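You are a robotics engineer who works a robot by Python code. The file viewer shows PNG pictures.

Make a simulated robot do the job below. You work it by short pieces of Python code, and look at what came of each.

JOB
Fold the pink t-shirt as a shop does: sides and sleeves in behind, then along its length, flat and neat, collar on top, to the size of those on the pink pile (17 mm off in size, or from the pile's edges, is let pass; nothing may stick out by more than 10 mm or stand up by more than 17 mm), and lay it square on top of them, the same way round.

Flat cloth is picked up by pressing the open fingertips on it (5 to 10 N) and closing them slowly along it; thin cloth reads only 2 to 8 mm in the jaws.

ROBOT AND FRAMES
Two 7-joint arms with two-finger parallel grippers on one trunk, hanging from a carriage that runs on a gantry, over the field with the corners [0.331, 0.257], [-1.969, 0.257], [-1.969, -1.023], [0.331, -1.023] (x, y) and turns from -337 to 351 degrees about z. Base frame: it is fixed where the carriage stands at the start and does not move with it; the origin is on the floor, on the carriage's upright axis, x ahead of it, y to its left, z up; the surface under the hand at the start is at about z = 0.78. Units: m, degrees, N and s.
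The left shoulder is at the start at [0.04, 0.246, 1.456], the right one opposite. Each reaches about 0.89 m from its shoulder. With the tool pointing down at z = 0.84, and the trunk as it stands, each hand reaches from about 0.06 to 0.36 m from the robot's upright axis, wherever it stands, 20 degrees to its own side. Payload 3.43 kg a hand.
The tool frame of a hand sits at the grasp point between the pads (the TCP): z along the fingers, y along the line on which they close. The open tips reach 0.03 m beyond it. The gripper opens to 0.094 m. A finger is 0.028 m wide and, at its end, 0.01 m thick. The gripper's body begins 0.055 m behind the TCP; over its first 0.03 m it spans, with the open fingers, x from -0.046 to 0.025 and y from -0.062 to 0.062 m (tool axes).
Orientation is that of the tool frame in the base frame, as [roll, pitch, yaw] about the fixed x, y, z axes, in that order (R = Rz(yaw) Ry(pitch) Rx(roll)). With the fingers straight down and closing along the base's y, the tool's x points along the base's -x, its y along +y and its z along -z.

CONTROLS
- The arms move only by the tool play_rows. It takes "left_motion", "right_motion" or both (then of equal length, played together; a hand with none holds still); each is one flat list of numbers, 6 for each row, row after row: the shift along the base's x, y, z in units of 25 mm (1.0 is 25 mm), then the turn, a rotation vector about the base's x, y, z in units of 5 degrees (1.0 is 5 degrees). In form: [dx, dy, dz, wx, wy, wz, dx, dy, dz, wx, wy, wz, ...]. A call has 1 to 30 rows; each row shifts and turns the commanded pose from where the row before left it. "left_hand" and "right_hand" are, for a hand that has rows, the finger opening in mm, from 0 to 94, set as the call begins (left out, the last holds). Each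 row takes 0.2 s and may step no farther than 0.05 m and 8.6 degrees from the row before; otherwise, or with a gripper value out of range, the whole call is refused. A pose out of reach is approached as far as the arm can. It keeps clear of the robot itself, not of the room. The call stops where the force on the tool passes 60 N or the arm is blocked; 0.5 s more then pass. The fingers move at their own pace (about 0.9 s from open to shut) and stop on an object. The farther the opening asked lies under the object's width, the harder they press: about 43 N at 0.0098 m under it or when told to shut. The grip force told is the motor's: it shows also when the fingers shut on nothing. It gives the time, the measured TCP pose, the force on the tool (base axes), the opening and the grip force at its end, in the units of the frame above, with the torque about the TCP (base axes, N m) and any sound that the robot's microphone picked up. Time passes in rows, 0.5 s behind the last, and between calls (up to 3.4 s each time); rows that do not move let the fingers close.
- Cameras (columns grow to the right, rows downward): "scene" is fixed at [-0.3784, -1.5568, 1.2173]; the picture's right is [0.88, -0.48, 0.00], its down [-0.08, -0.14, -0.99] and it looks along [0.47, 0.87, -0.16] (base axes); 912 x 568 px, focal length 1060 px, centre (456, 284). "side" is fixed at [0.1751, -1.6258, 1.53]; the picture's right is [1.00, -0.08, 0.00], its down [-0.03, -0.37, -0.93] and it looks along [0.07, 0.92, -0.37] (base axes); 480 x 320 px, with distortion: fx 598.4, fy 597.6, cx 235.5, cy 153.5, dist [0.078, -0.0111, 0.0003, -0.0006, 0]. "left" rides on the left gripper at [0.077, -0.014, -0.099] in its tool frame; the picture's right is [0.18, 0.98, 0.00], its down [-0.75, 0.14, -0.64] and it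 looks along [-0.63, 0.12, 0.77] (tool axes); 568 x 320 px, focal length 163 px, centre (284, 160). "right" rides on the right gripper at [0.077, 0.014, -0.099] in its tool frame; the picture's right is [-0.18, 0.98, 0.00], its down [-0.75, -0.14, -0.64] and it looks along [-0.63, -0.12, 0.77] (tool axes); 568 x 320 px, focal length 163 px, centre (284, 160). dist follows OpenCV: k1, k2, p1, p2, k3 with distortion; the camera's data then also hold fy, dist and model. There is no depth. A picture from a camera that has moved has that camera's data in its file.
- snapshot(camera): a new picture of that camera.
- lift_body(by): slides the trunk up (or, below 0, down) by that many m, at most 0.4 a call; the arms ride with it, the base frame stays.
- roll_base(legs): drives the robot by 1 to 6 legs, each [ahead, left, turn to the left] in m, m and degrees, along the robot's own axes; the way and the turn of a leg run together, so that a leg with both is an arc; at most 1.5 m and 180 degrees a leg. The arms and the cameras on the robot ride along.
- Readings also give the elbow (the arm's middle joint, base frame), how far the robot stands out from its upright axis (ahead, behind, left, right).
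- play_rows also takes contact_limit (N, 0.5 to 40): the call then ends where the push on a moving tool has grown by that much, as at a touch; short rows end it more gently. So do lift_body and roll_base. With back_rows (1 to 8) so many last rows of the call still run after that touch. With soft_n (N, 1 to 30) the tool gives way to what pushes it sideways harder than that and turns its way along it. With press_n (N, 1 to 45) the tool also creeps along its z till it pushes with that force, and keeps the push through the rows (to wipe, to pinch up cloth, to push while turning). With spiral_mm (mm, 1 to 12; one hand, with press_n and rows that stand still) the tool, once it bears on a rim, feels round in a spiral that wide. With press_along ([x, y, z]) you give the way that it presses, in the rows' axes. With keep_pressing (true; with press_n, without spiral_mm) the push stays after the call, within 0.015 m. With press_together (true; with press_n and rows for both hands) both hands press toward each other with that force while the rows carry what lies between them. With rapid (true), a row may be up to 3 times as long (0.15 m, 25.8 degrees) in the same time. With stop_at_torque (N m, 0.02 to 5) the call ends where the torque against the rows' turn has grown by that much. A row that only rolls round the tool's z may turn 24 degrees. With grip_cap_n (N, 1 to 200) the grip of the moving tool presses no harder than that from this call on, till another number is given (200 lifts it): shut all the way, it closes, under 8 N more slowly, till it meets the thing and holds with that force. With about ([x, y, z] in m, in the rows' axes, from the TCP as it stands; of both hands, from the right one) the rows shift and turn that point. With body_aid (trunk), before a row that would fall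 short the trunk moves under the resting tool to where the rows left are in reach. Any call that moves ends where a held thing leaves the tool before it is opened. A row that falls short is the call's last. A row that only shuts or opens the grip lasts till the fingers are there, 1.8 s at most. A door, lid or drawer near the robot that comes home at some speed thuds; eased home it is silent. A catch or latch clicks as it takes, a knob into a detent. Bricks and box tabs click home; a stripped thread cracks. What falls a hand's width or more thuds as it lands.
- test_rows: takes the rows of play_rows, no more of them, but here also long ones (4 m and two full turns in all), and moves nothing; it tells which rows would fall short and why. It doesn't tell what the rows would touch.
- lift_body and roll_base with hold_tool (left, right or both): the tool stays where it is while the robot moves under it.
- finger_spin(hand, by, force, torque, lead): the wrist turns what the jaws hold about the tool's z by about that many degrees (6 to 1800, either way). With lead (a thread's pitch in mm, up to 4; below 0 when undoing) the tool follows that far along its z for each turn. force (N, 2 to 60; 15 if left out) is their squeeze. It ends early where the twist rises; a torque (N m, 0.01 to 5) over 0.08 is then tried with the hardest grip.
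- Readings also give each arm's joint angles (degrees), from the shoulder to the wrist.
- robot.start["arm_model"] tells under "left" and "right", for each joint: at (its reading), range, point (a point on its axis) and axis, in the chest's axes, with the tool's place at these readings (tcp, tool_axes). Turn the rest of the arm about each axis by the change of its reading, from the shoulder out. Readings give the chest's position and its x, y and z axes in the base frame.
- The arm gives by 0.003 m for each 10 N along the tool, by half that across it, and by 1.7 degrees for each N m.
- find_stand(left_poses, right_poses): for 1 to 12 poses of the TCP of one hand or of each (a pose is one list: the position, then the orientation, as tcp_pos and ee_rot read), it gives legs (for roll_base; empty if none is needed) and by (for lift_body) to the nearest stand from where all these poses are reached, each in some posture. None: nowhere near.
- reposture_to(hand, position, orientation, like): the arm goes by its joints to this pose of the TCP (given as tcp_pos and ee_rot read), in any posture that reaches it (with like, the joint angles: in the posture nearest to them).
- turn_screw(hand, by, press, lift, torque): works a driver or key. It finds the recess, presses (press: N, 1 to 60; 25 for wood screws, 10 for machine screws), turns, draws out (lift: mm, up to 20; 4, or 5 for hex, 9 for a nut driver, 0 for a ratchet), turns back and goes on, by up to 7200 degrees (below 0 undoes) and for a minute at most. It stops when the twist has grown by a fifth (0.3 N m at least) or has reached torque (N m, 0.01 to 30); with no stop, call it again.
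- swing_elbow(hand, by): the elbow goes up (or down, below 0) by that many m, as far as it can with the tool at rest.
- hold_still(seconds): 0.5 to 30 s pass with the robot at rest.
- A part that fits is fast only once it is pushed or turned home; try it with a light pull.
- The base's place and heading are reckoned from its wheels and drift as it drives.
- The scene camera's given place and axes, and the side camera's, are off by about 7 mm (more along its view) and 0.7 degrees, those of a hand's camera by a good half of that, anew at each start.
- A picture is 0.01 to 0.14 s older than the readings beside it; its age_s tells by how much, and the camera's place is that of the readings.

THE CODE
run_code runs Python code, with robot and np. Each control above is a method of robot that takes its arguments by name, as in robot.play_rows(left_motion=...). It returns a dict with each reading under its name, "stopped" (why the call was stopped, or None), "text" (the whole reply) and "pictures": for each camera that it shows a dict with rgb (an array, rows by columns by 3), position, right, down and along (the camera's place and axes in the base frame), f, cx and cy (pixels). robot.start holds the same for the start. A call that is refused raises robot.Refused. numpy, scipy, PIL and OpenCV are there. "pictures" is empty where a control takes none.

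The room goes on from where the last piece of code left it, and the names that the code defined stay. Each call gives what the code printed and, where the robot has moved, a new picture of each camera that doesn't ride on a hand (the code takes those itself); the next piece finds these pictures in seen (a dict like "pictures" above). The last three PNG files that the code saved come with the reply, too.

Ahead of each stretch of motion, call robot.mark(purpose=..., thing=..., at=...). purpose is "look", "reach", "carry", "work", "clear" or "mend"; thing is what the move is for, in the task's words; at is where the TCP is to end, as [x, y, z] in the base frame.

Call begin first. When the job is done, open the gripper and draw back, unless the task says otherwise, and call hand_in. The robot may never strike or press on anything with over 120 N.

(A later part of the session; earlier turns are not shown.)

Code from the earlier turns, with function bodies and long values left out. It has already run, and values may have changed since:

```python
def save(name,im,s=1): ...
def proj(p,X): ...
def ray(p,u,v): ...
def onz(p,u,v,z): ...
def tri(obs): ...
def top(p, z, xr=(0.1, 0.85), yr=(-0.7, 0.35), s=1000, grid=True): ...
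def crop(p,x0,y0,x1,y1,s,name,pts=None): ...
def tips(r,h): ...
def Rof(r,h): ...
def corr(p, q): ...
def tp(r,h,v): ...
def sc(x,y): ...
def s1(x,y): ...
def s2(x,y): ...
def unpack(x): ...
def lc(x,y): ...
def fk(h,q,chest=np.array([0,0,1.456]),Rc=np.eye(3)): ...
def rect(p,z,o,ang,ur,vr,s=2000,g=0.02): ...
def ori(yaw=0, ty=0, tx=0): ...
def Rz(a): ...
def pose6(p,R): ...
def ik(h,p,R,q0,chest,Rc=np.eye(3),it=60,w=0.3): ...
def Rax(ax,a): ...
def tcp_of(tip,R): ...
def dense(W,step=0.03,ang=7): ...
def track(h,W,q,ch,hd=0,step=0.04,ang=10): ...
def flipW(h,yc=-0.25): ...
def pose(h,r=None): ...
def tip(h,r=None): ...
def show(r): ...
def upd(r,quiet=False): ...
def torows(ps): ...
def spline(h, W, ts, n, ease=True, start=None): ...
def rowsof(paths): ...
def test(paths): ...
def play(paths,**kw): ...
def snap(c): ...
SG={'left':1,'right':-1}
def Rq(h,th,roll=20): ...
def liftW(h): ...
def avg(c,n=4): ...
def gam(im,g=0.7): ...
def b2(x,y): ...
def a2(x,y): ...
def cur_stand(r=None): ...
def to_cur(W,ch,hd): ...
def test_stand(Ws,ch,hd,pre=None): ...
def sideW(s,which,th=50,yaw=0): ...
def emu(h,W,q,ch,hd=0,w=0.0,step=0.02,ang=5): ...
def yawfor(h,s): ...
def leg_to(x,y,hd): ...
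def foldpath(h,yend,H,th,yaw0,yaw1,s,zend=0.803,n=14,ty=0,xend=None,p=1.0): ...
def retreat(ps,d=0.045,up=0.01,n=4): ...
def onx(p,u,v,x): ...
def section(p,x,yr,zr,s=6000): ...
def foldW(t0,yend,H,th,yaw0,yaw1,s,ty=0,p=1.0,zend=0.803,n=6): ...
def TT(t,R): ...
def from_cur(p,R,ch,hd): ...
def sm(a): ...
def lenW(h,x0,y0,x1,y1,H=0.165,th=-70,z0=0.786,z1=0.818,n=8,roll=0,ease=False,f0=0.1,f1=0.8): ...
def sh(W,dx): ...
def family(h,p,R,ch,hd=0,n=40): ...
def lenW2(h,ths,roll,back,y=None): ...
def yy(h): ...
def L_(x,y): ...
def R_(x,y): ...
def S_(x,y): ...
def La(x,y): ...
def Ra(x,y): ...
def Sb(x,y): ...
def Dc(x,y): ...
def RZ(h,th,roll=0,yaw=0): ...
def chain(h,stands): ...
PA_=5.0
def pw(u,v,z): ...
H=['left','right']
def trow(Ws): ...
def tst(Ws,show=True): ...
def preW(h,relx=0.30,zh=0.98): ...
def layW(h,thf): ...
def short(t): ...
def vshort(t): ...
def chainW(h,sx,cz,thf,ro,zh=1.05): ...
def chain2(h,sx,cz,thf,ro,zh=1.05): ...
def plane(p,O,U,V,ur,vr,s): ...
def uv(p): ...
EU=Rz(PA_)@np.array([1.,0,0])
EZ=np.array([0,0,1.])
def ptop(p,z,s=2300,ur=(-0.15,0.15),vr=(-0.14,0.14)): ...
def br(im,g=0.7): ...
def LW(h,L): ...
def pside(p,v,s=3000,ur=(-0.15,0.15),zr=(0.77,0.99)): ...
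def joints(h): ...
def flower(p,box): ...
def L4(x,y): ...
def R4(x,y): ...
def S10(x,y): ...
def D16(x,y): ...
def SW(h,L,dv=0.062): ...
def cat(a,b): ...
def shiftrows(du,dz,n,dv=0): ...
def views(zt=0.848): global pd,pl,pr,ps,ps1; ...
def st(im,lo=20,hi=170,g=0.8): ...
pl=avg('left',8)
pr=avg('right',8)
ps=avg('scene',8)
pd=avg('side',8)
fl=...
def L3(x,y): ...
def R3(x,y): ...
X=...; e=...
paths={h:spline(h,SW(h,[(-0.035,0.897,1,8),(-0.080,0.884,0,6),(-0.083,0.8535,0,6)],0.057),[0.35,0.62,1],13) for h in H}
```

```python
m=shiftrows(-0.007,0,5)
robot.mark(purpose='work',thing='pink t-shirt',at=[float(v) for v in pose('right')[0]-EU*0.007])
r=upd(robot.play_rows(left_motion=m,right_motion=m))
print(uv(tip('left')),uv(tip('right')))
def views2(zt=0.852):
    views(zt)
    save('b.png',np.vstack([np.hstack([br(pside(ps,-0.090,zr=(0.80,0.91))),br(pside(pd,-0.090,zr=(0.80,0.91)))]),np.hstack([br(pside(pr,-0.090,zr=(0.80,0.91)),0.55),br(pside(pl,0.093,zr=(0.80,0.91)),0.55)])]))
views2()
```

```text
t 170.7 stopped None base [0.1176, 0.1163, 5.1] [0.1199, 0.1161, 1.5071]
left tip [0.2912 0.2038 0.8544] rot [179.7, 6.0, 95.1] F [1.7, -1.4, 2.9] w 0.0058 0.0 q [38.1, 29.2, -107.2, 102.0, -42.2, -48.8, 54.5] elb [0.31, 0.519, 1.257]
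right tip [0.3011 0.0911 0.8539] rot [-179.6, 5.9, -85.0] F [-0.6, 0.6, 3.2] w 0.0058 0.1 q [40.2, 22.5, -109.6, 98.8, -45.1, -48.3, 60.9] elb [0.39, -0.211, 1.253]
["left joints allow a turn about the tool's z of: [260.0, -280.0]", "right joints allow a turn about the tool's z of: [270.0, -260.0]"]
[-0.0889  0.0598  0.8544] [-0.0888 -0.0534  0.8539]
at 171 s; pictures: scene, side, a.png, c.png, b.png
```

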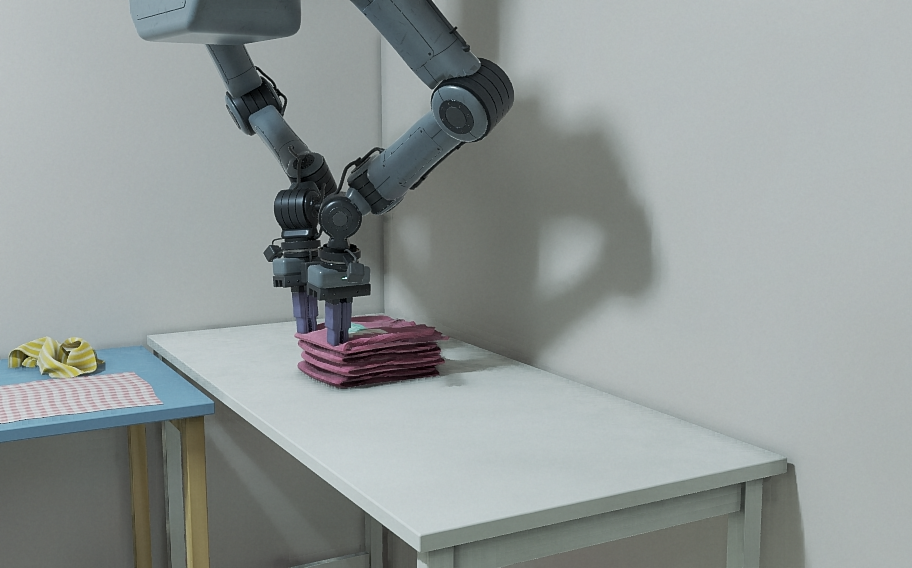

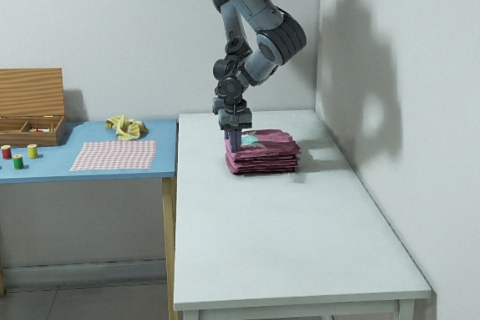

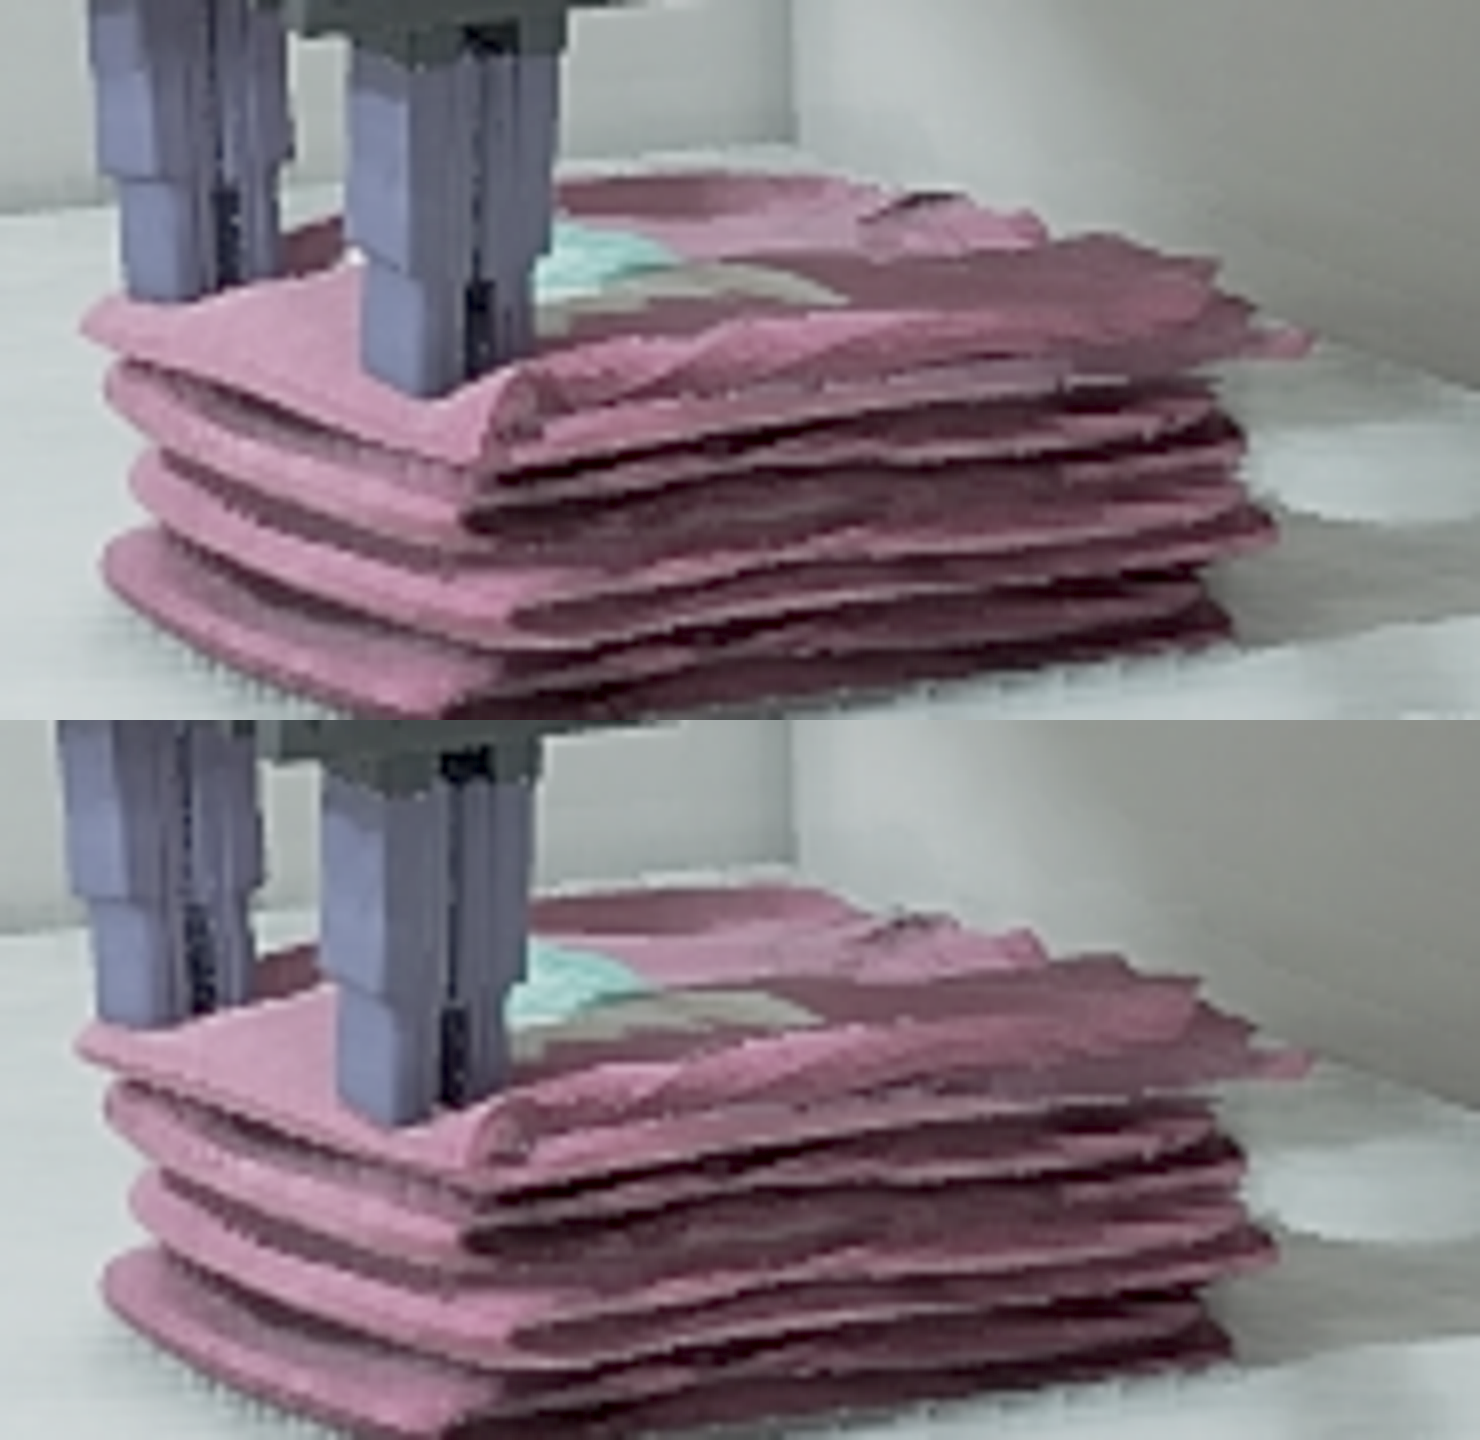

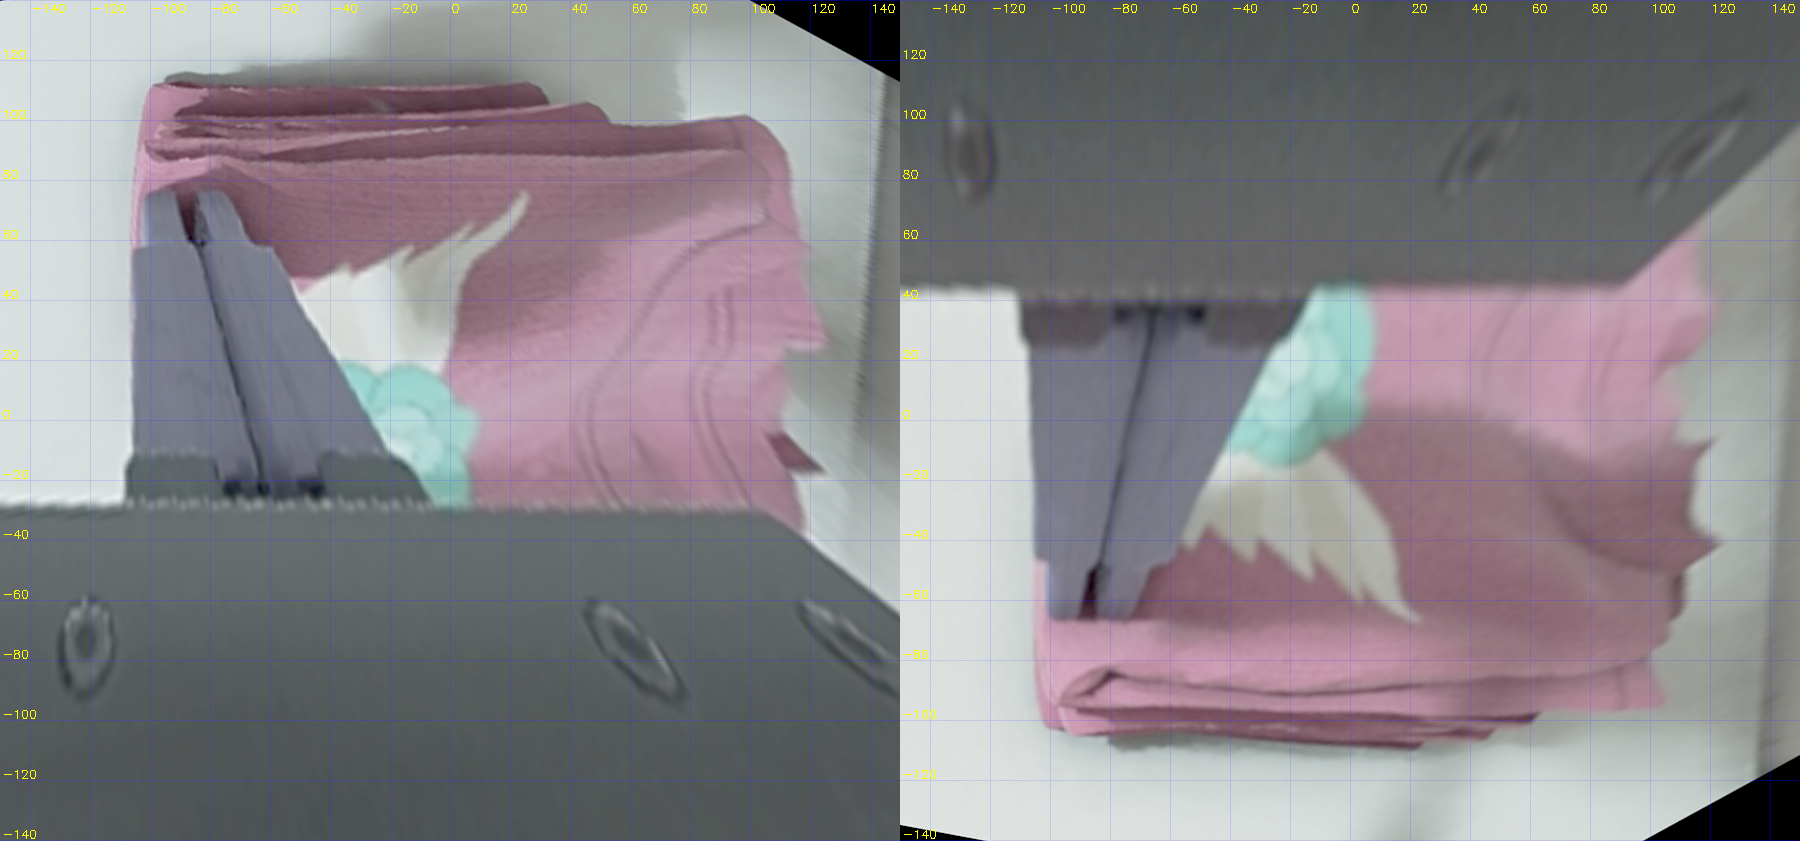

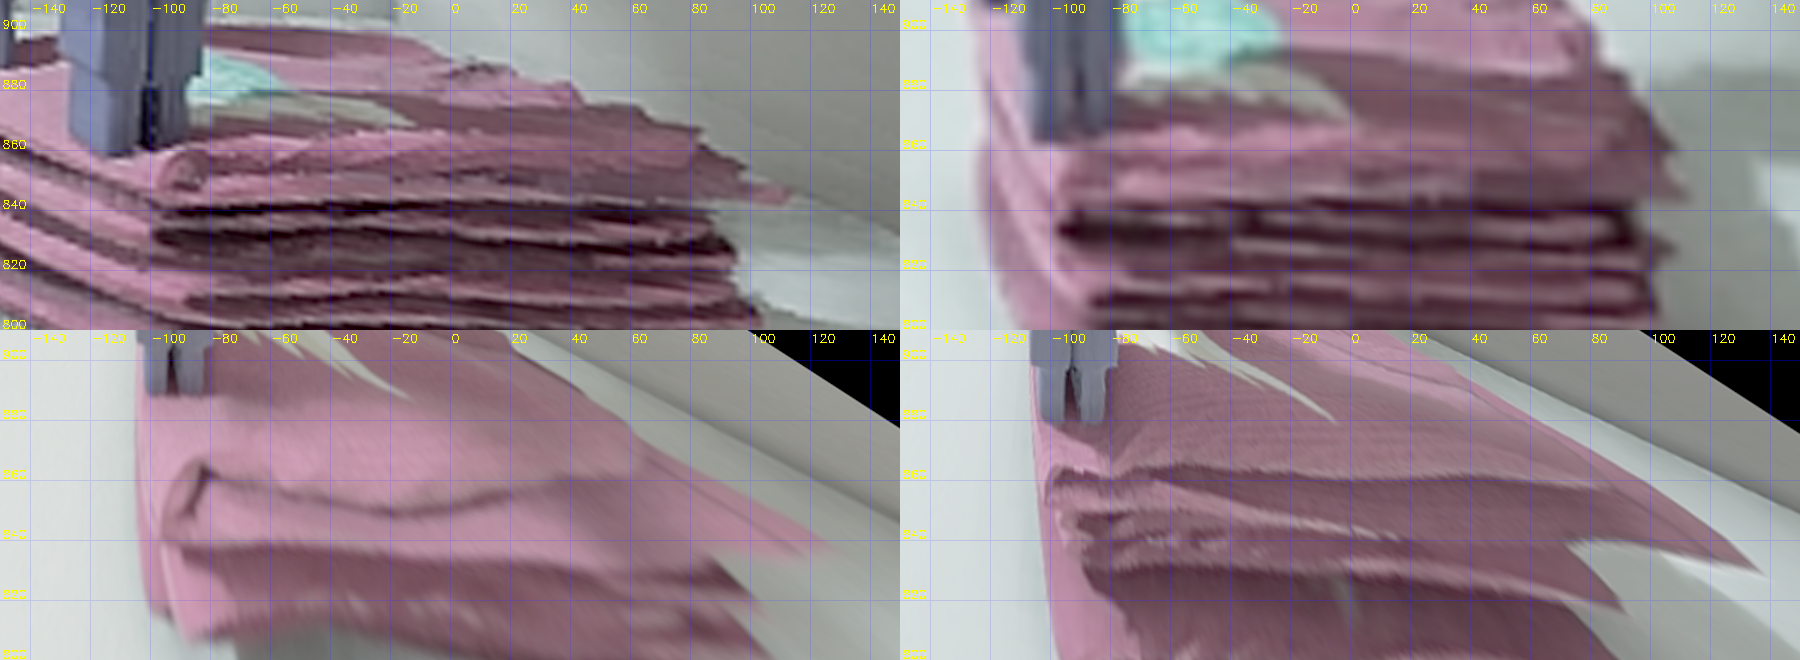

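```python
paths={}
for h in H:
    t=tip(h); R=pose(h)[1]
    a=spline(h,[(t+EU*0.013-EZ*0.001,R)],[1],7)
    b=spline(h,[(t+EU*0.014+EZ*0.022,R),(t+EU*0.05+EZ*0.042,R)],[0.55,1],8,start=a[-1])
    paths[h]=a+[a[-1]]+b[1:]
if test(paths):
    robot.mark(purpose='work',thing='pink t-shirt',at=[float(v) for v in paths['right'][-1][0]])
    r=play(paths)
    print(uv(tip('left')),uv(tip('right')))
    views2(0.854)
```

```text
every row is in reach
t 174.4 stopped None base [0.1176, 0.1163, 5.1] [0.1197, 0.1161, 1.5081]
left tip [0.3404 0.2085 0.8955] rot [179.8, 5.9, 95.1] F [-0.7, -1.1, 0.4] w 0.006 0.1 q [42.9, 30.0, -101.1, 104.8, -54.6, -45.2, 61.3] elb [0.332, 0.524, 1.278]
right tip [0.3501 0.0945 0.8957] rot [-179.8, 5.9, -85.0] F [-1.1, 0.2, 0.1] w 0.0058 0.1 q [45.3, 23.7, -103.7, 101.8, -56.3, -44.3, 66.6] elb [0.413, -0.214, 1.276]
["left joints allow a turn about the tool's z of: [260.0, -290.0]", "right joints allow a turn about the tool's z of: [290.0, -270.0]"]
[-0.0395  0.0602  0.8955] [-0.0397 -0.0543  0.8957]
at 174 s; pictures: scene, side, a.png, c.png, b.png
```

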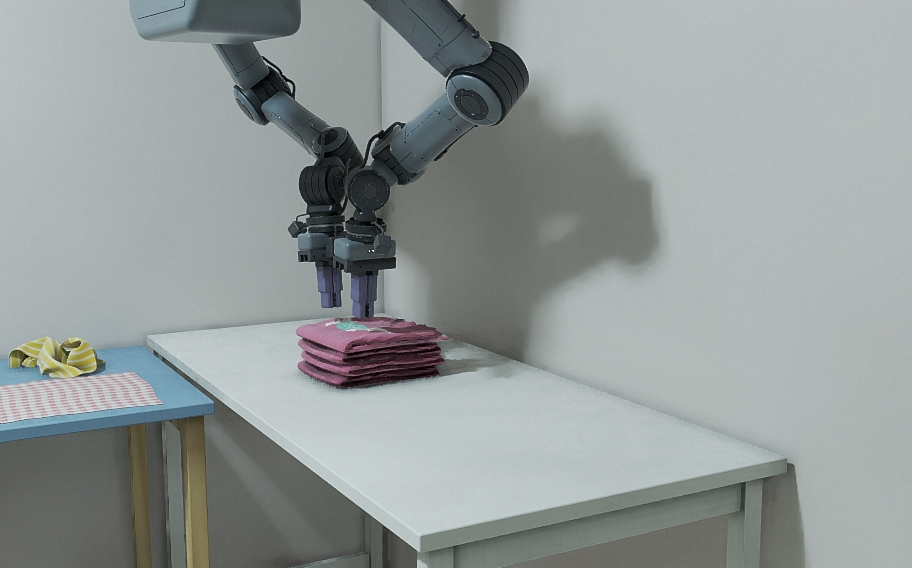

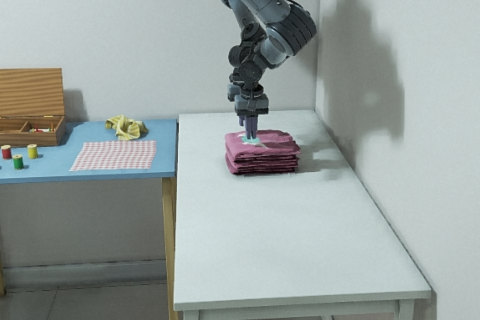

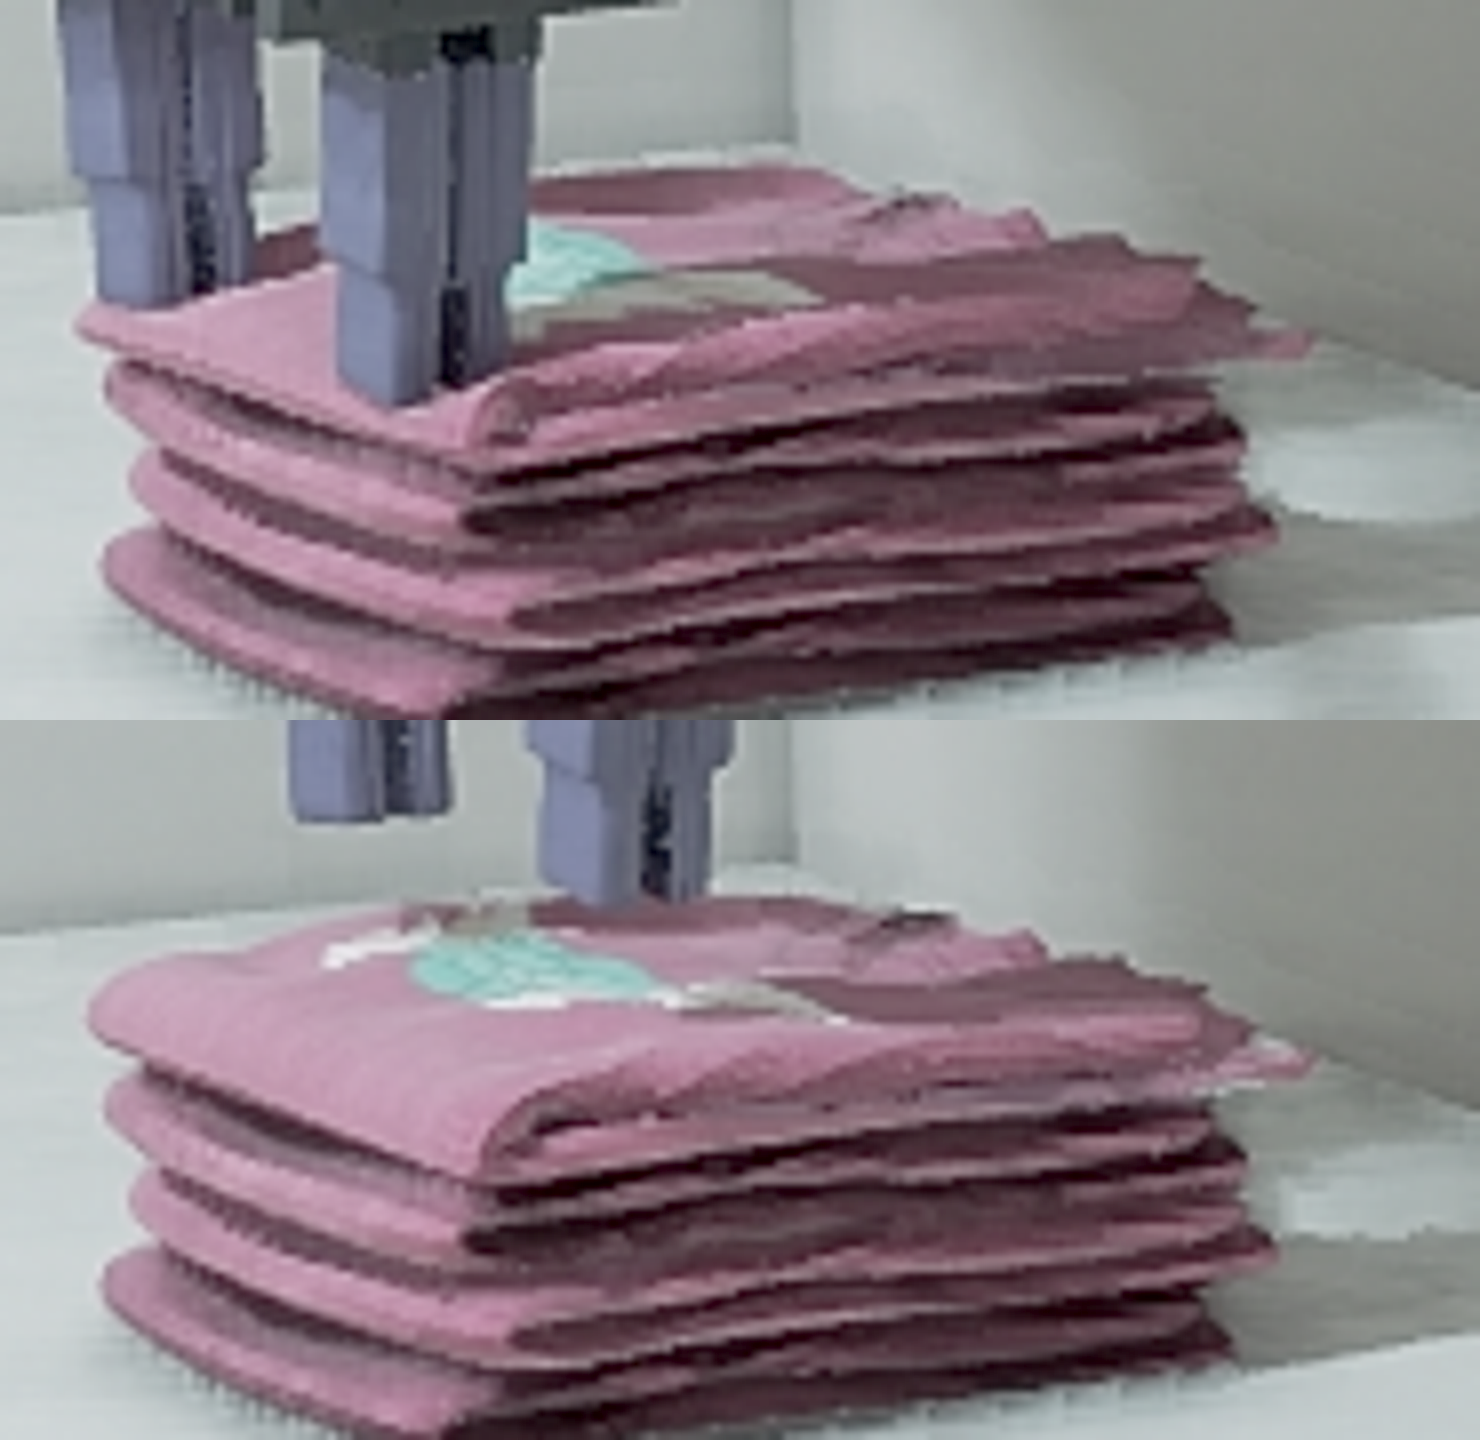

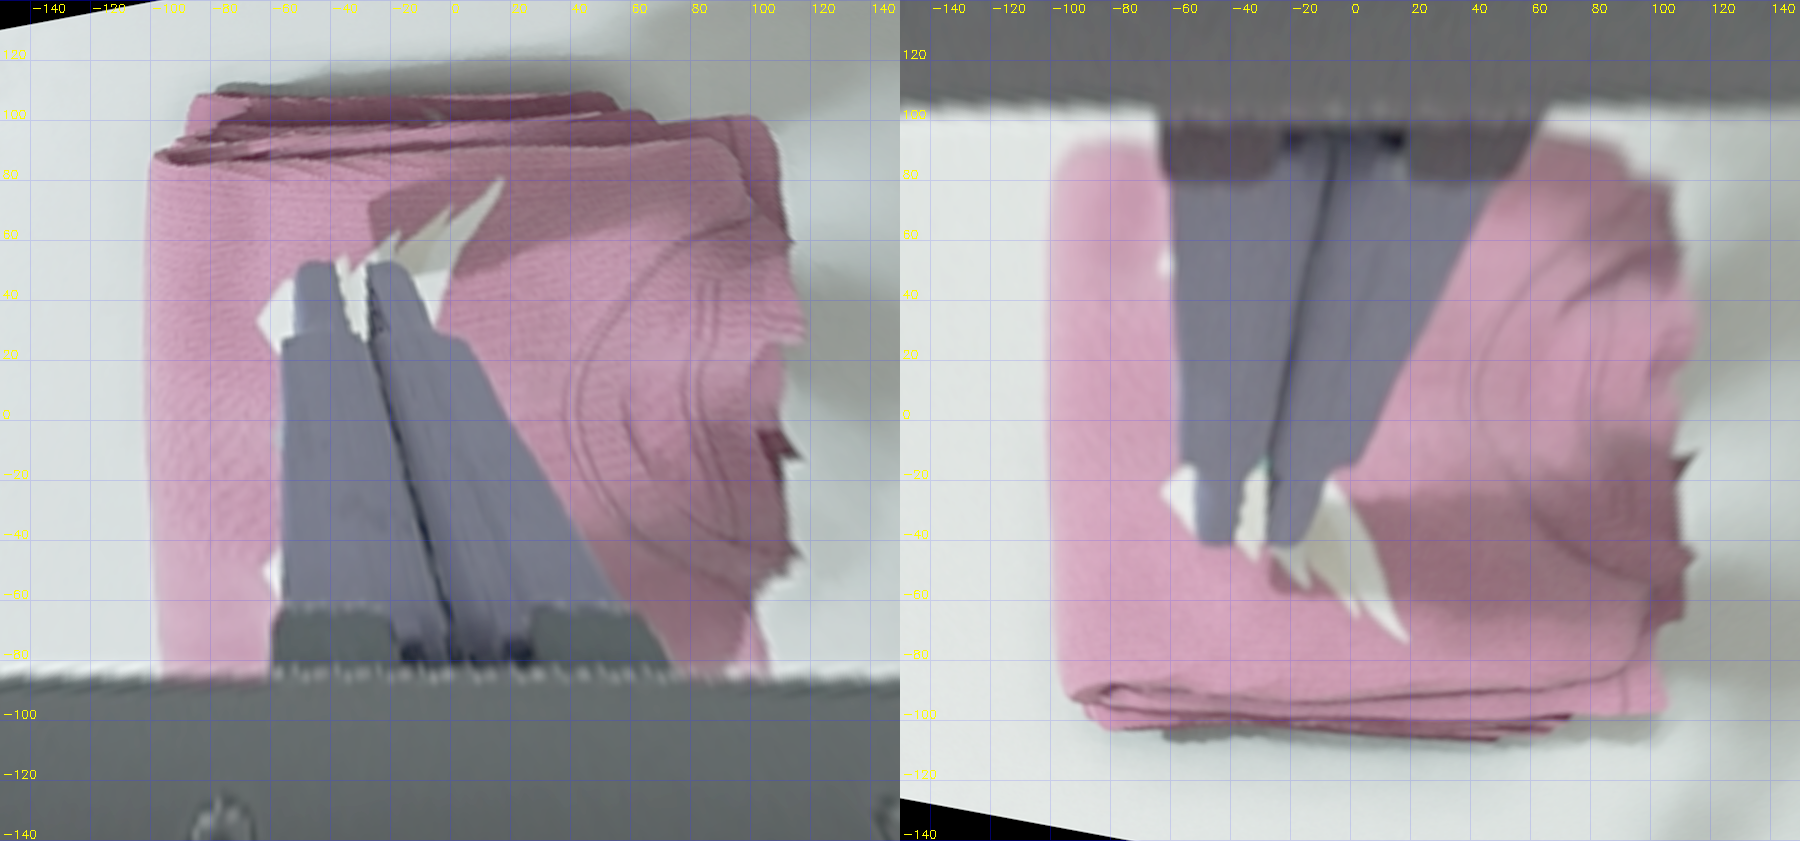

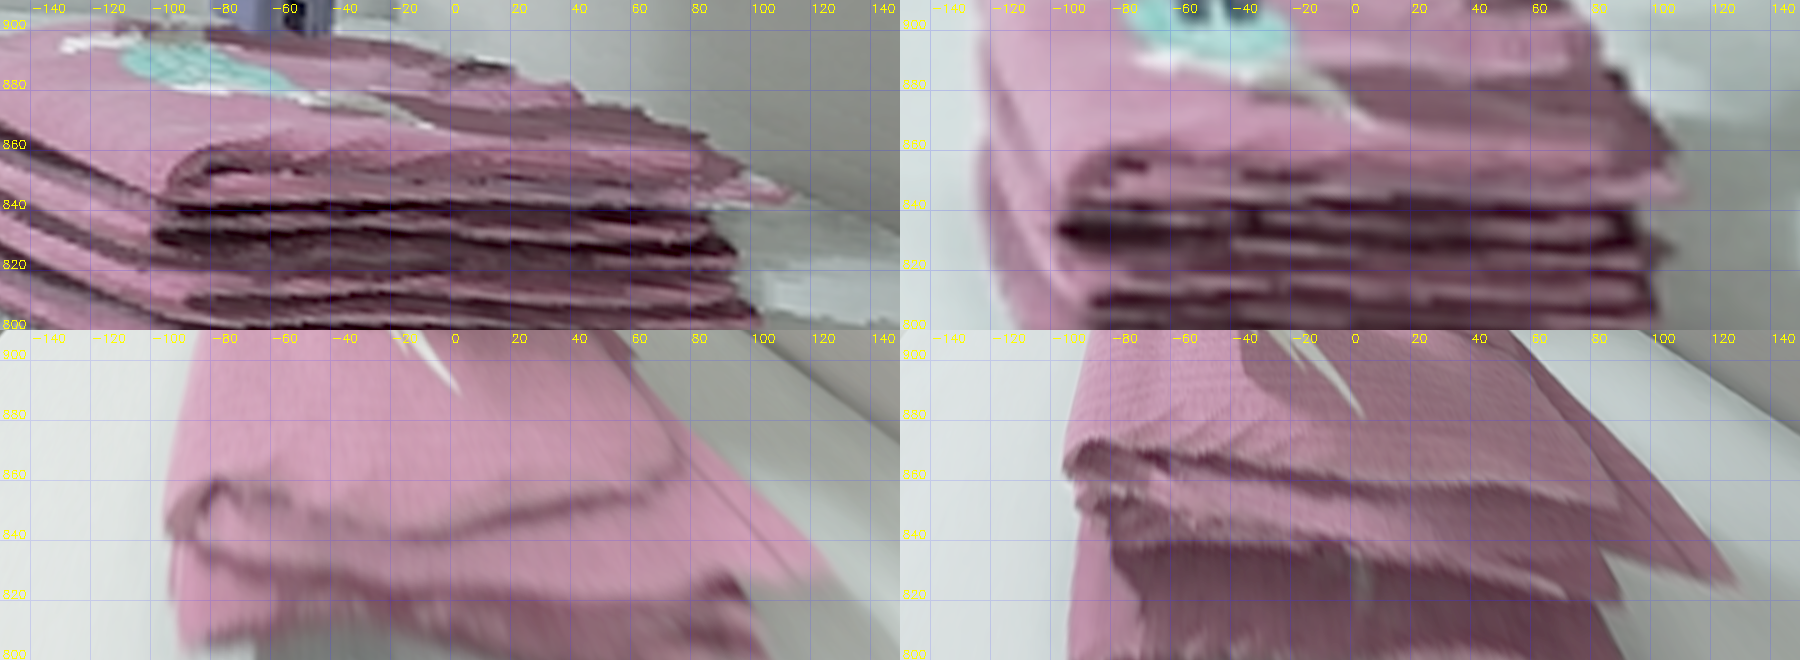

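```python
VP={'left':0.083,'right':-0.080}; ZP={'left':0.848,'right':0.8495}
paths={}
for h in H:
    R=RZ(h,15,6,PA_)
    a=spline(h,[(pw(0.05,(VP[h]+SG[h]*0.057)/2,0.900),RZ(h,9,6,PA_)),(pw(0.091,VP[h],0.880),R),(pw(0.091,VP[h],ZP[h]),R)],[0.4,0.7,1],13)
    b=spline(h,[(pw(0.075,VP[h],ZP[h]),R)],[1],7,start=a[-1])
    paths[h]=cat(a,b)
if test(paths):
    robot.mark(purpose='work',thing='pink t-shirt',at=[float(v) for v in paths['right'][-1][0]])
    r=play(paths,left_hand=64,right_hand=64)
    print(uv(tip('left')),uv(tip('right')))
    views2(0.848)
```

```text
every row is in reach
t 178.7 stopped None base [0.1176, 0.1163, 5.1] [0.1199, 0.1161, 1.5078]
left tip [0.4524 0.2413 0.8482] rot [-164.9, 6.0, 96.7] F [1.3, -0.9, 0.3] w 0.0639 0.2 q [48.4, 19.3, -95.2, 67.0, -62.3, -13.0, 44.3] elb [0.376, 0.468, 1.287]
right tip [0.4671 0.0794 0.8494] rot [164.8, 5.8, -86.6] F [0.3, 0.6, 0.5] w 0.0636 0.3 q [49.4, 14.6, -96.9, 64.0, -62.4, -12.1, 46.4] elb [0.437, -0.159, 1.286]
["left joints allow a turn about the tool's z of: [250.0, -280.0]", "right joints allow a turn about the tool's z of: [260.0, -250.0]"]
[0.0749 0.0831 0.8482] [ 0.0754 -0.0795  0.8494]
at 179 s; pictures: scene, side, a.png, c.png, b.png
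```

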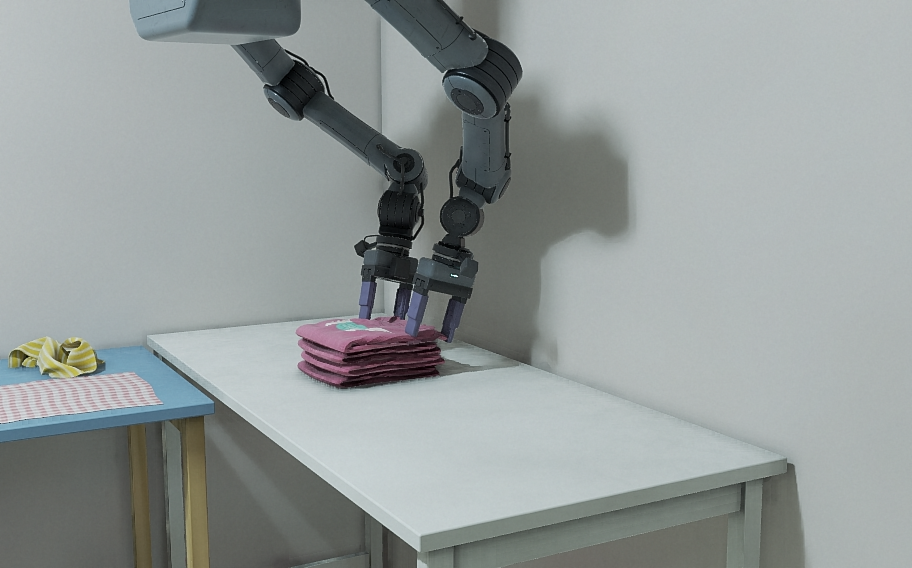

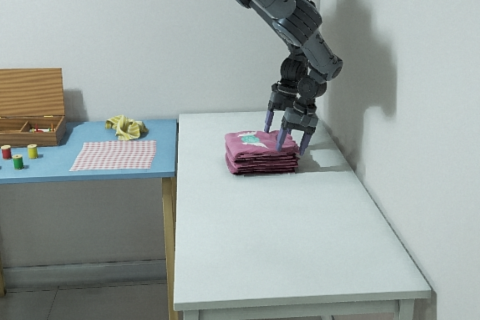

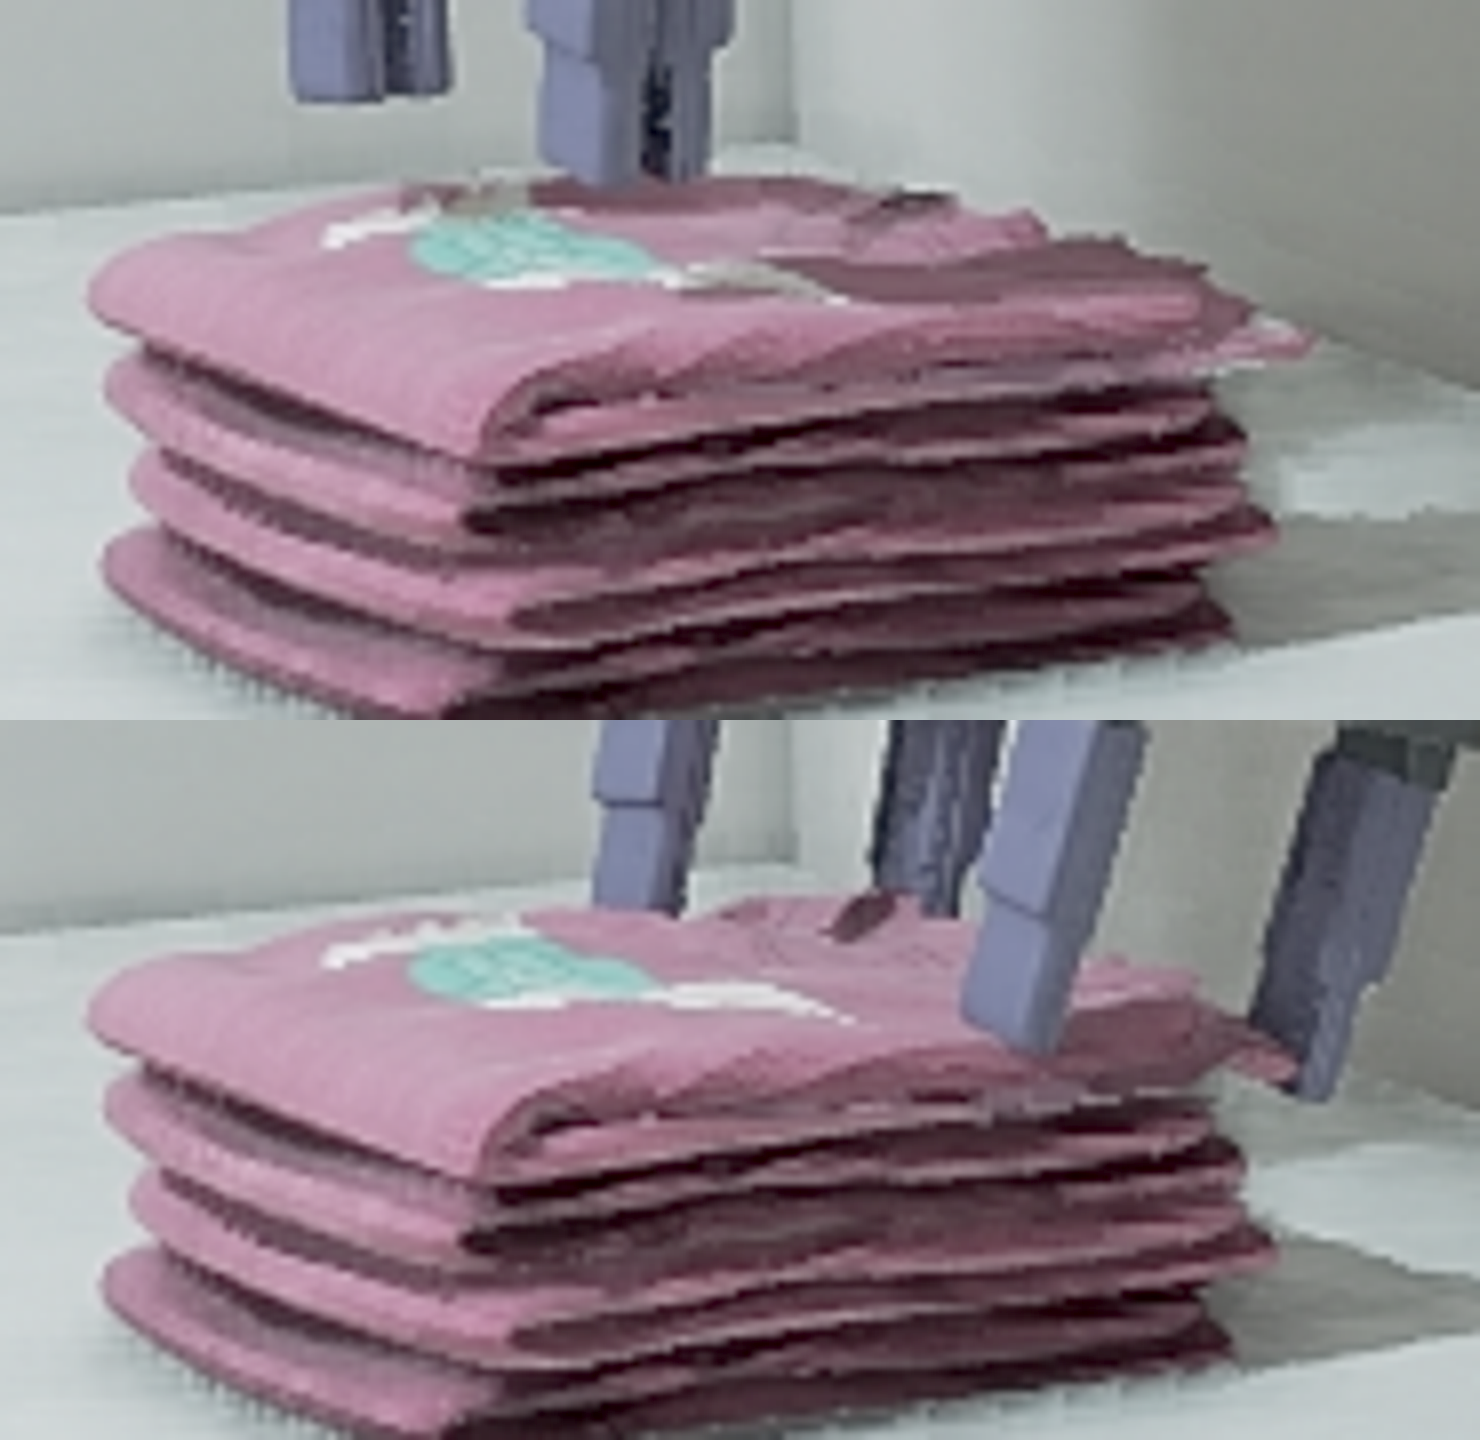

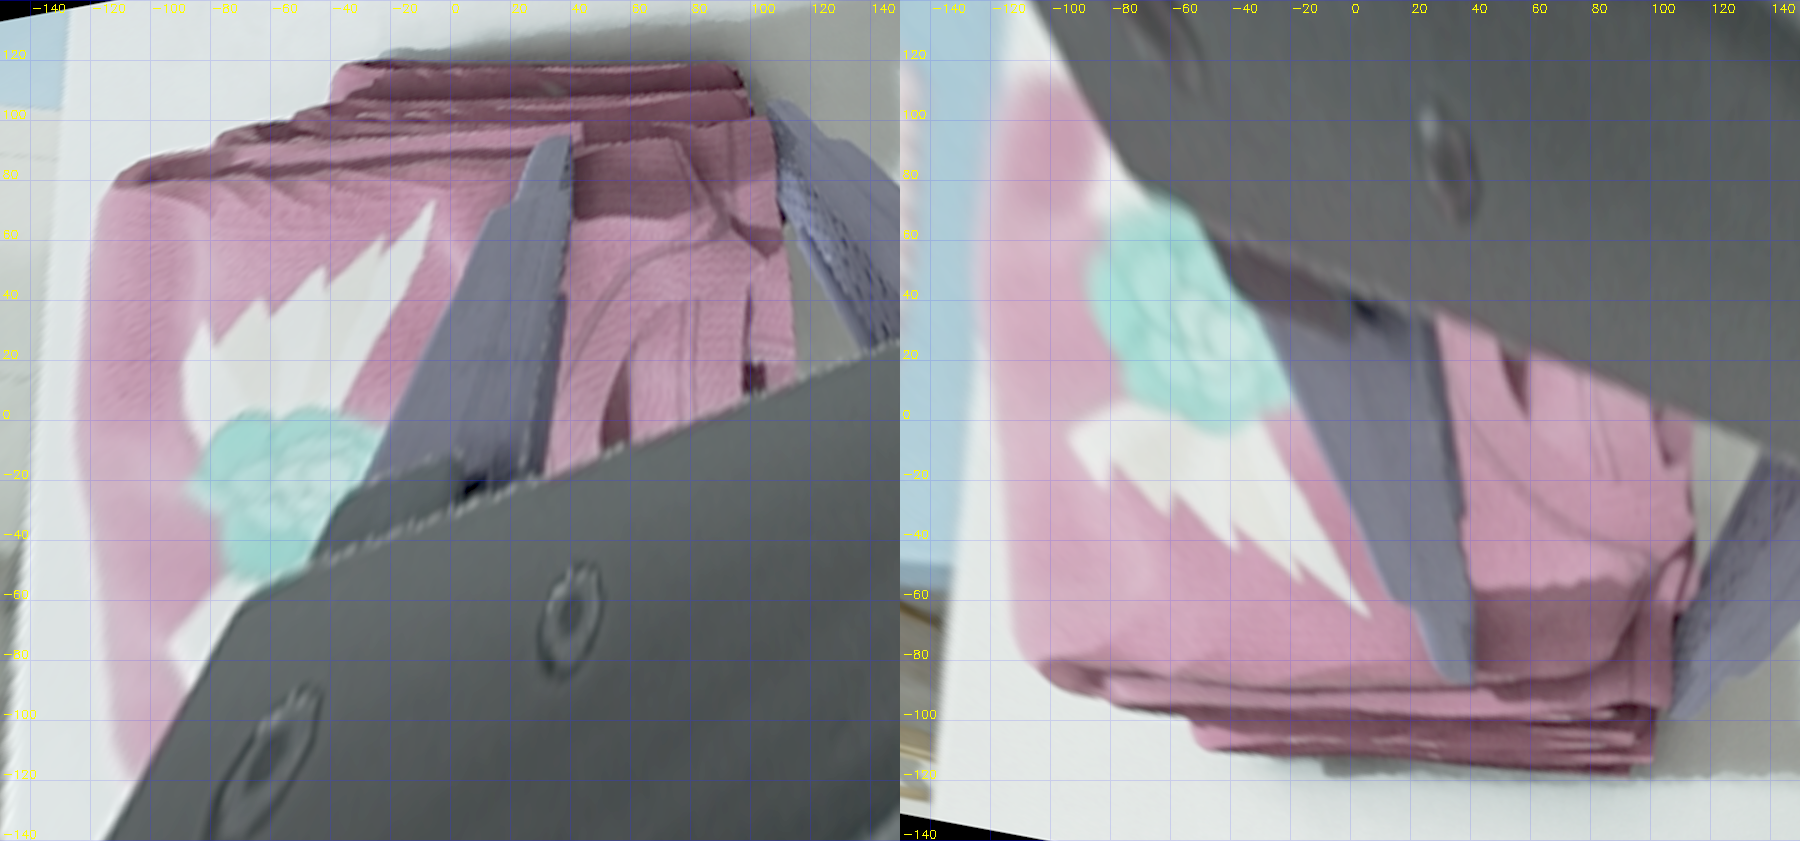

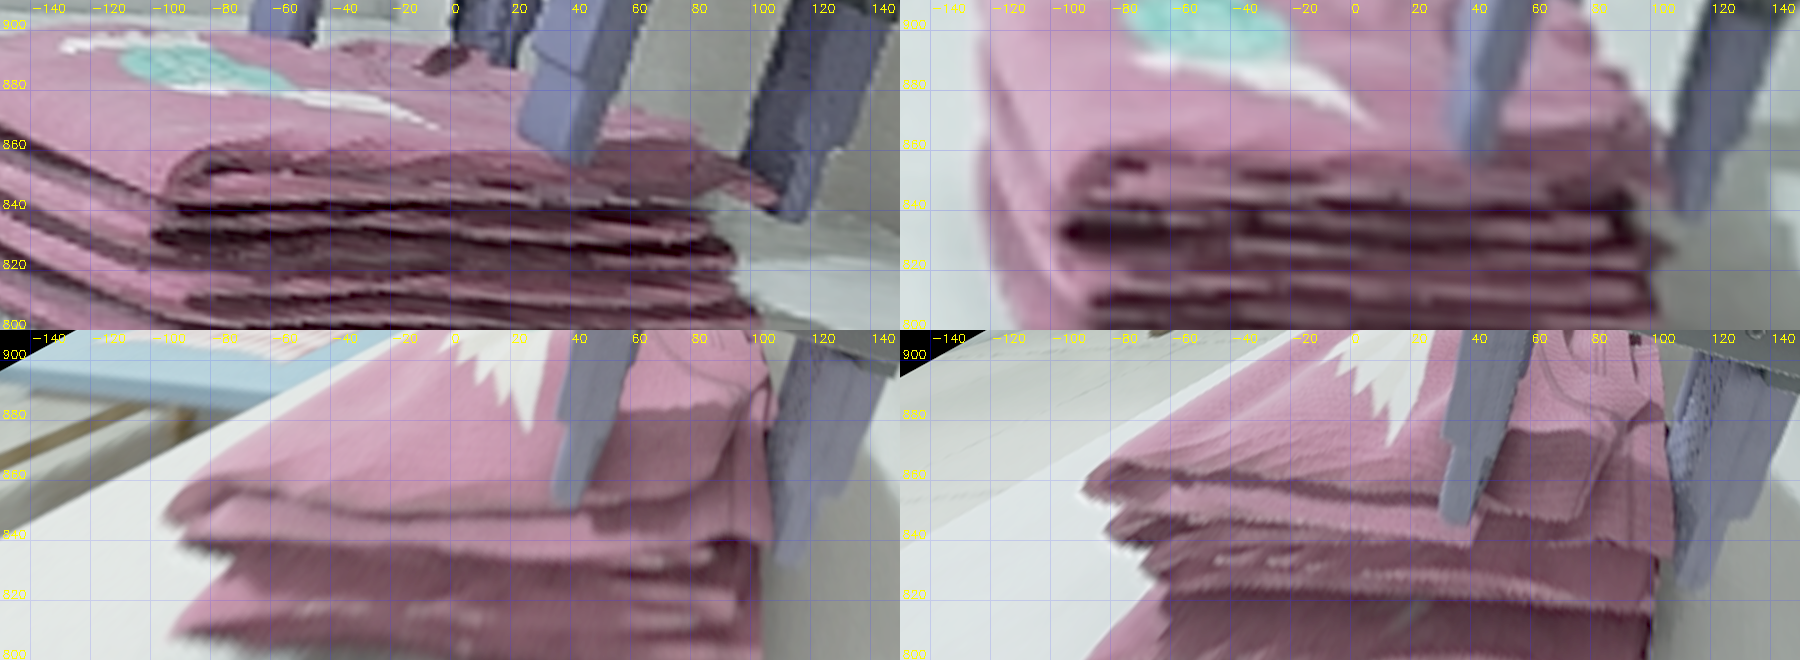

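```python
lm=shiftrows(0.004,-0.001,2)+shiftrows(0.018,0,8); rm=shiftrows(0.001,-0.003,2)+shiftrows(0.011,0,8)
robot.mark(purpose='mend',thing='pink t-shirt',at=[float(v) for v in pose('right')[0]+EU*0.012-EZ*0.003])
r=upd(robot.play_rows(left_motion=lm,right_motion=rm))
print(uv(tip('left')),uv(tip('right')))
views2(0.850)
```

```text
t 181.1 stopped None base [0.1176, 0.1163, 5.1] [0.1198, 0.1161, 1.5073]
left tip [0.4735 0.2437 0.8474] rot [-164.9, 5.9, 96.7] F [-1.2, -0.7, -1.2] w 0.0641 0.6 q [49.6, 17.0, -95.1, 61.5, -62.8, -10.6, 41.8] elb [0.384, 0.455, 1.289]
right tip [0.4787 0.0804 0.8464] rot [164.7, 5.8, -86.6] F [-0.4, 1.1, -0.2] w 0.0636 0.1 q [50.7, 12.9, -98.7, 60.6, -61.7, -9.4, 45.7] elb [0.442, -0.149, 1.29]
["left joints allow a turn about the tool's z of: [240.0, -270.0]", "right joints allow a turn about the tool's z of: [250.0, -250.0]"]
[0.0961 0.0837 0.8474] [ 0.0871 -0.0794  0.8464]
at 181 s; pictures: scene, side, a.png, c.png, b.png
```

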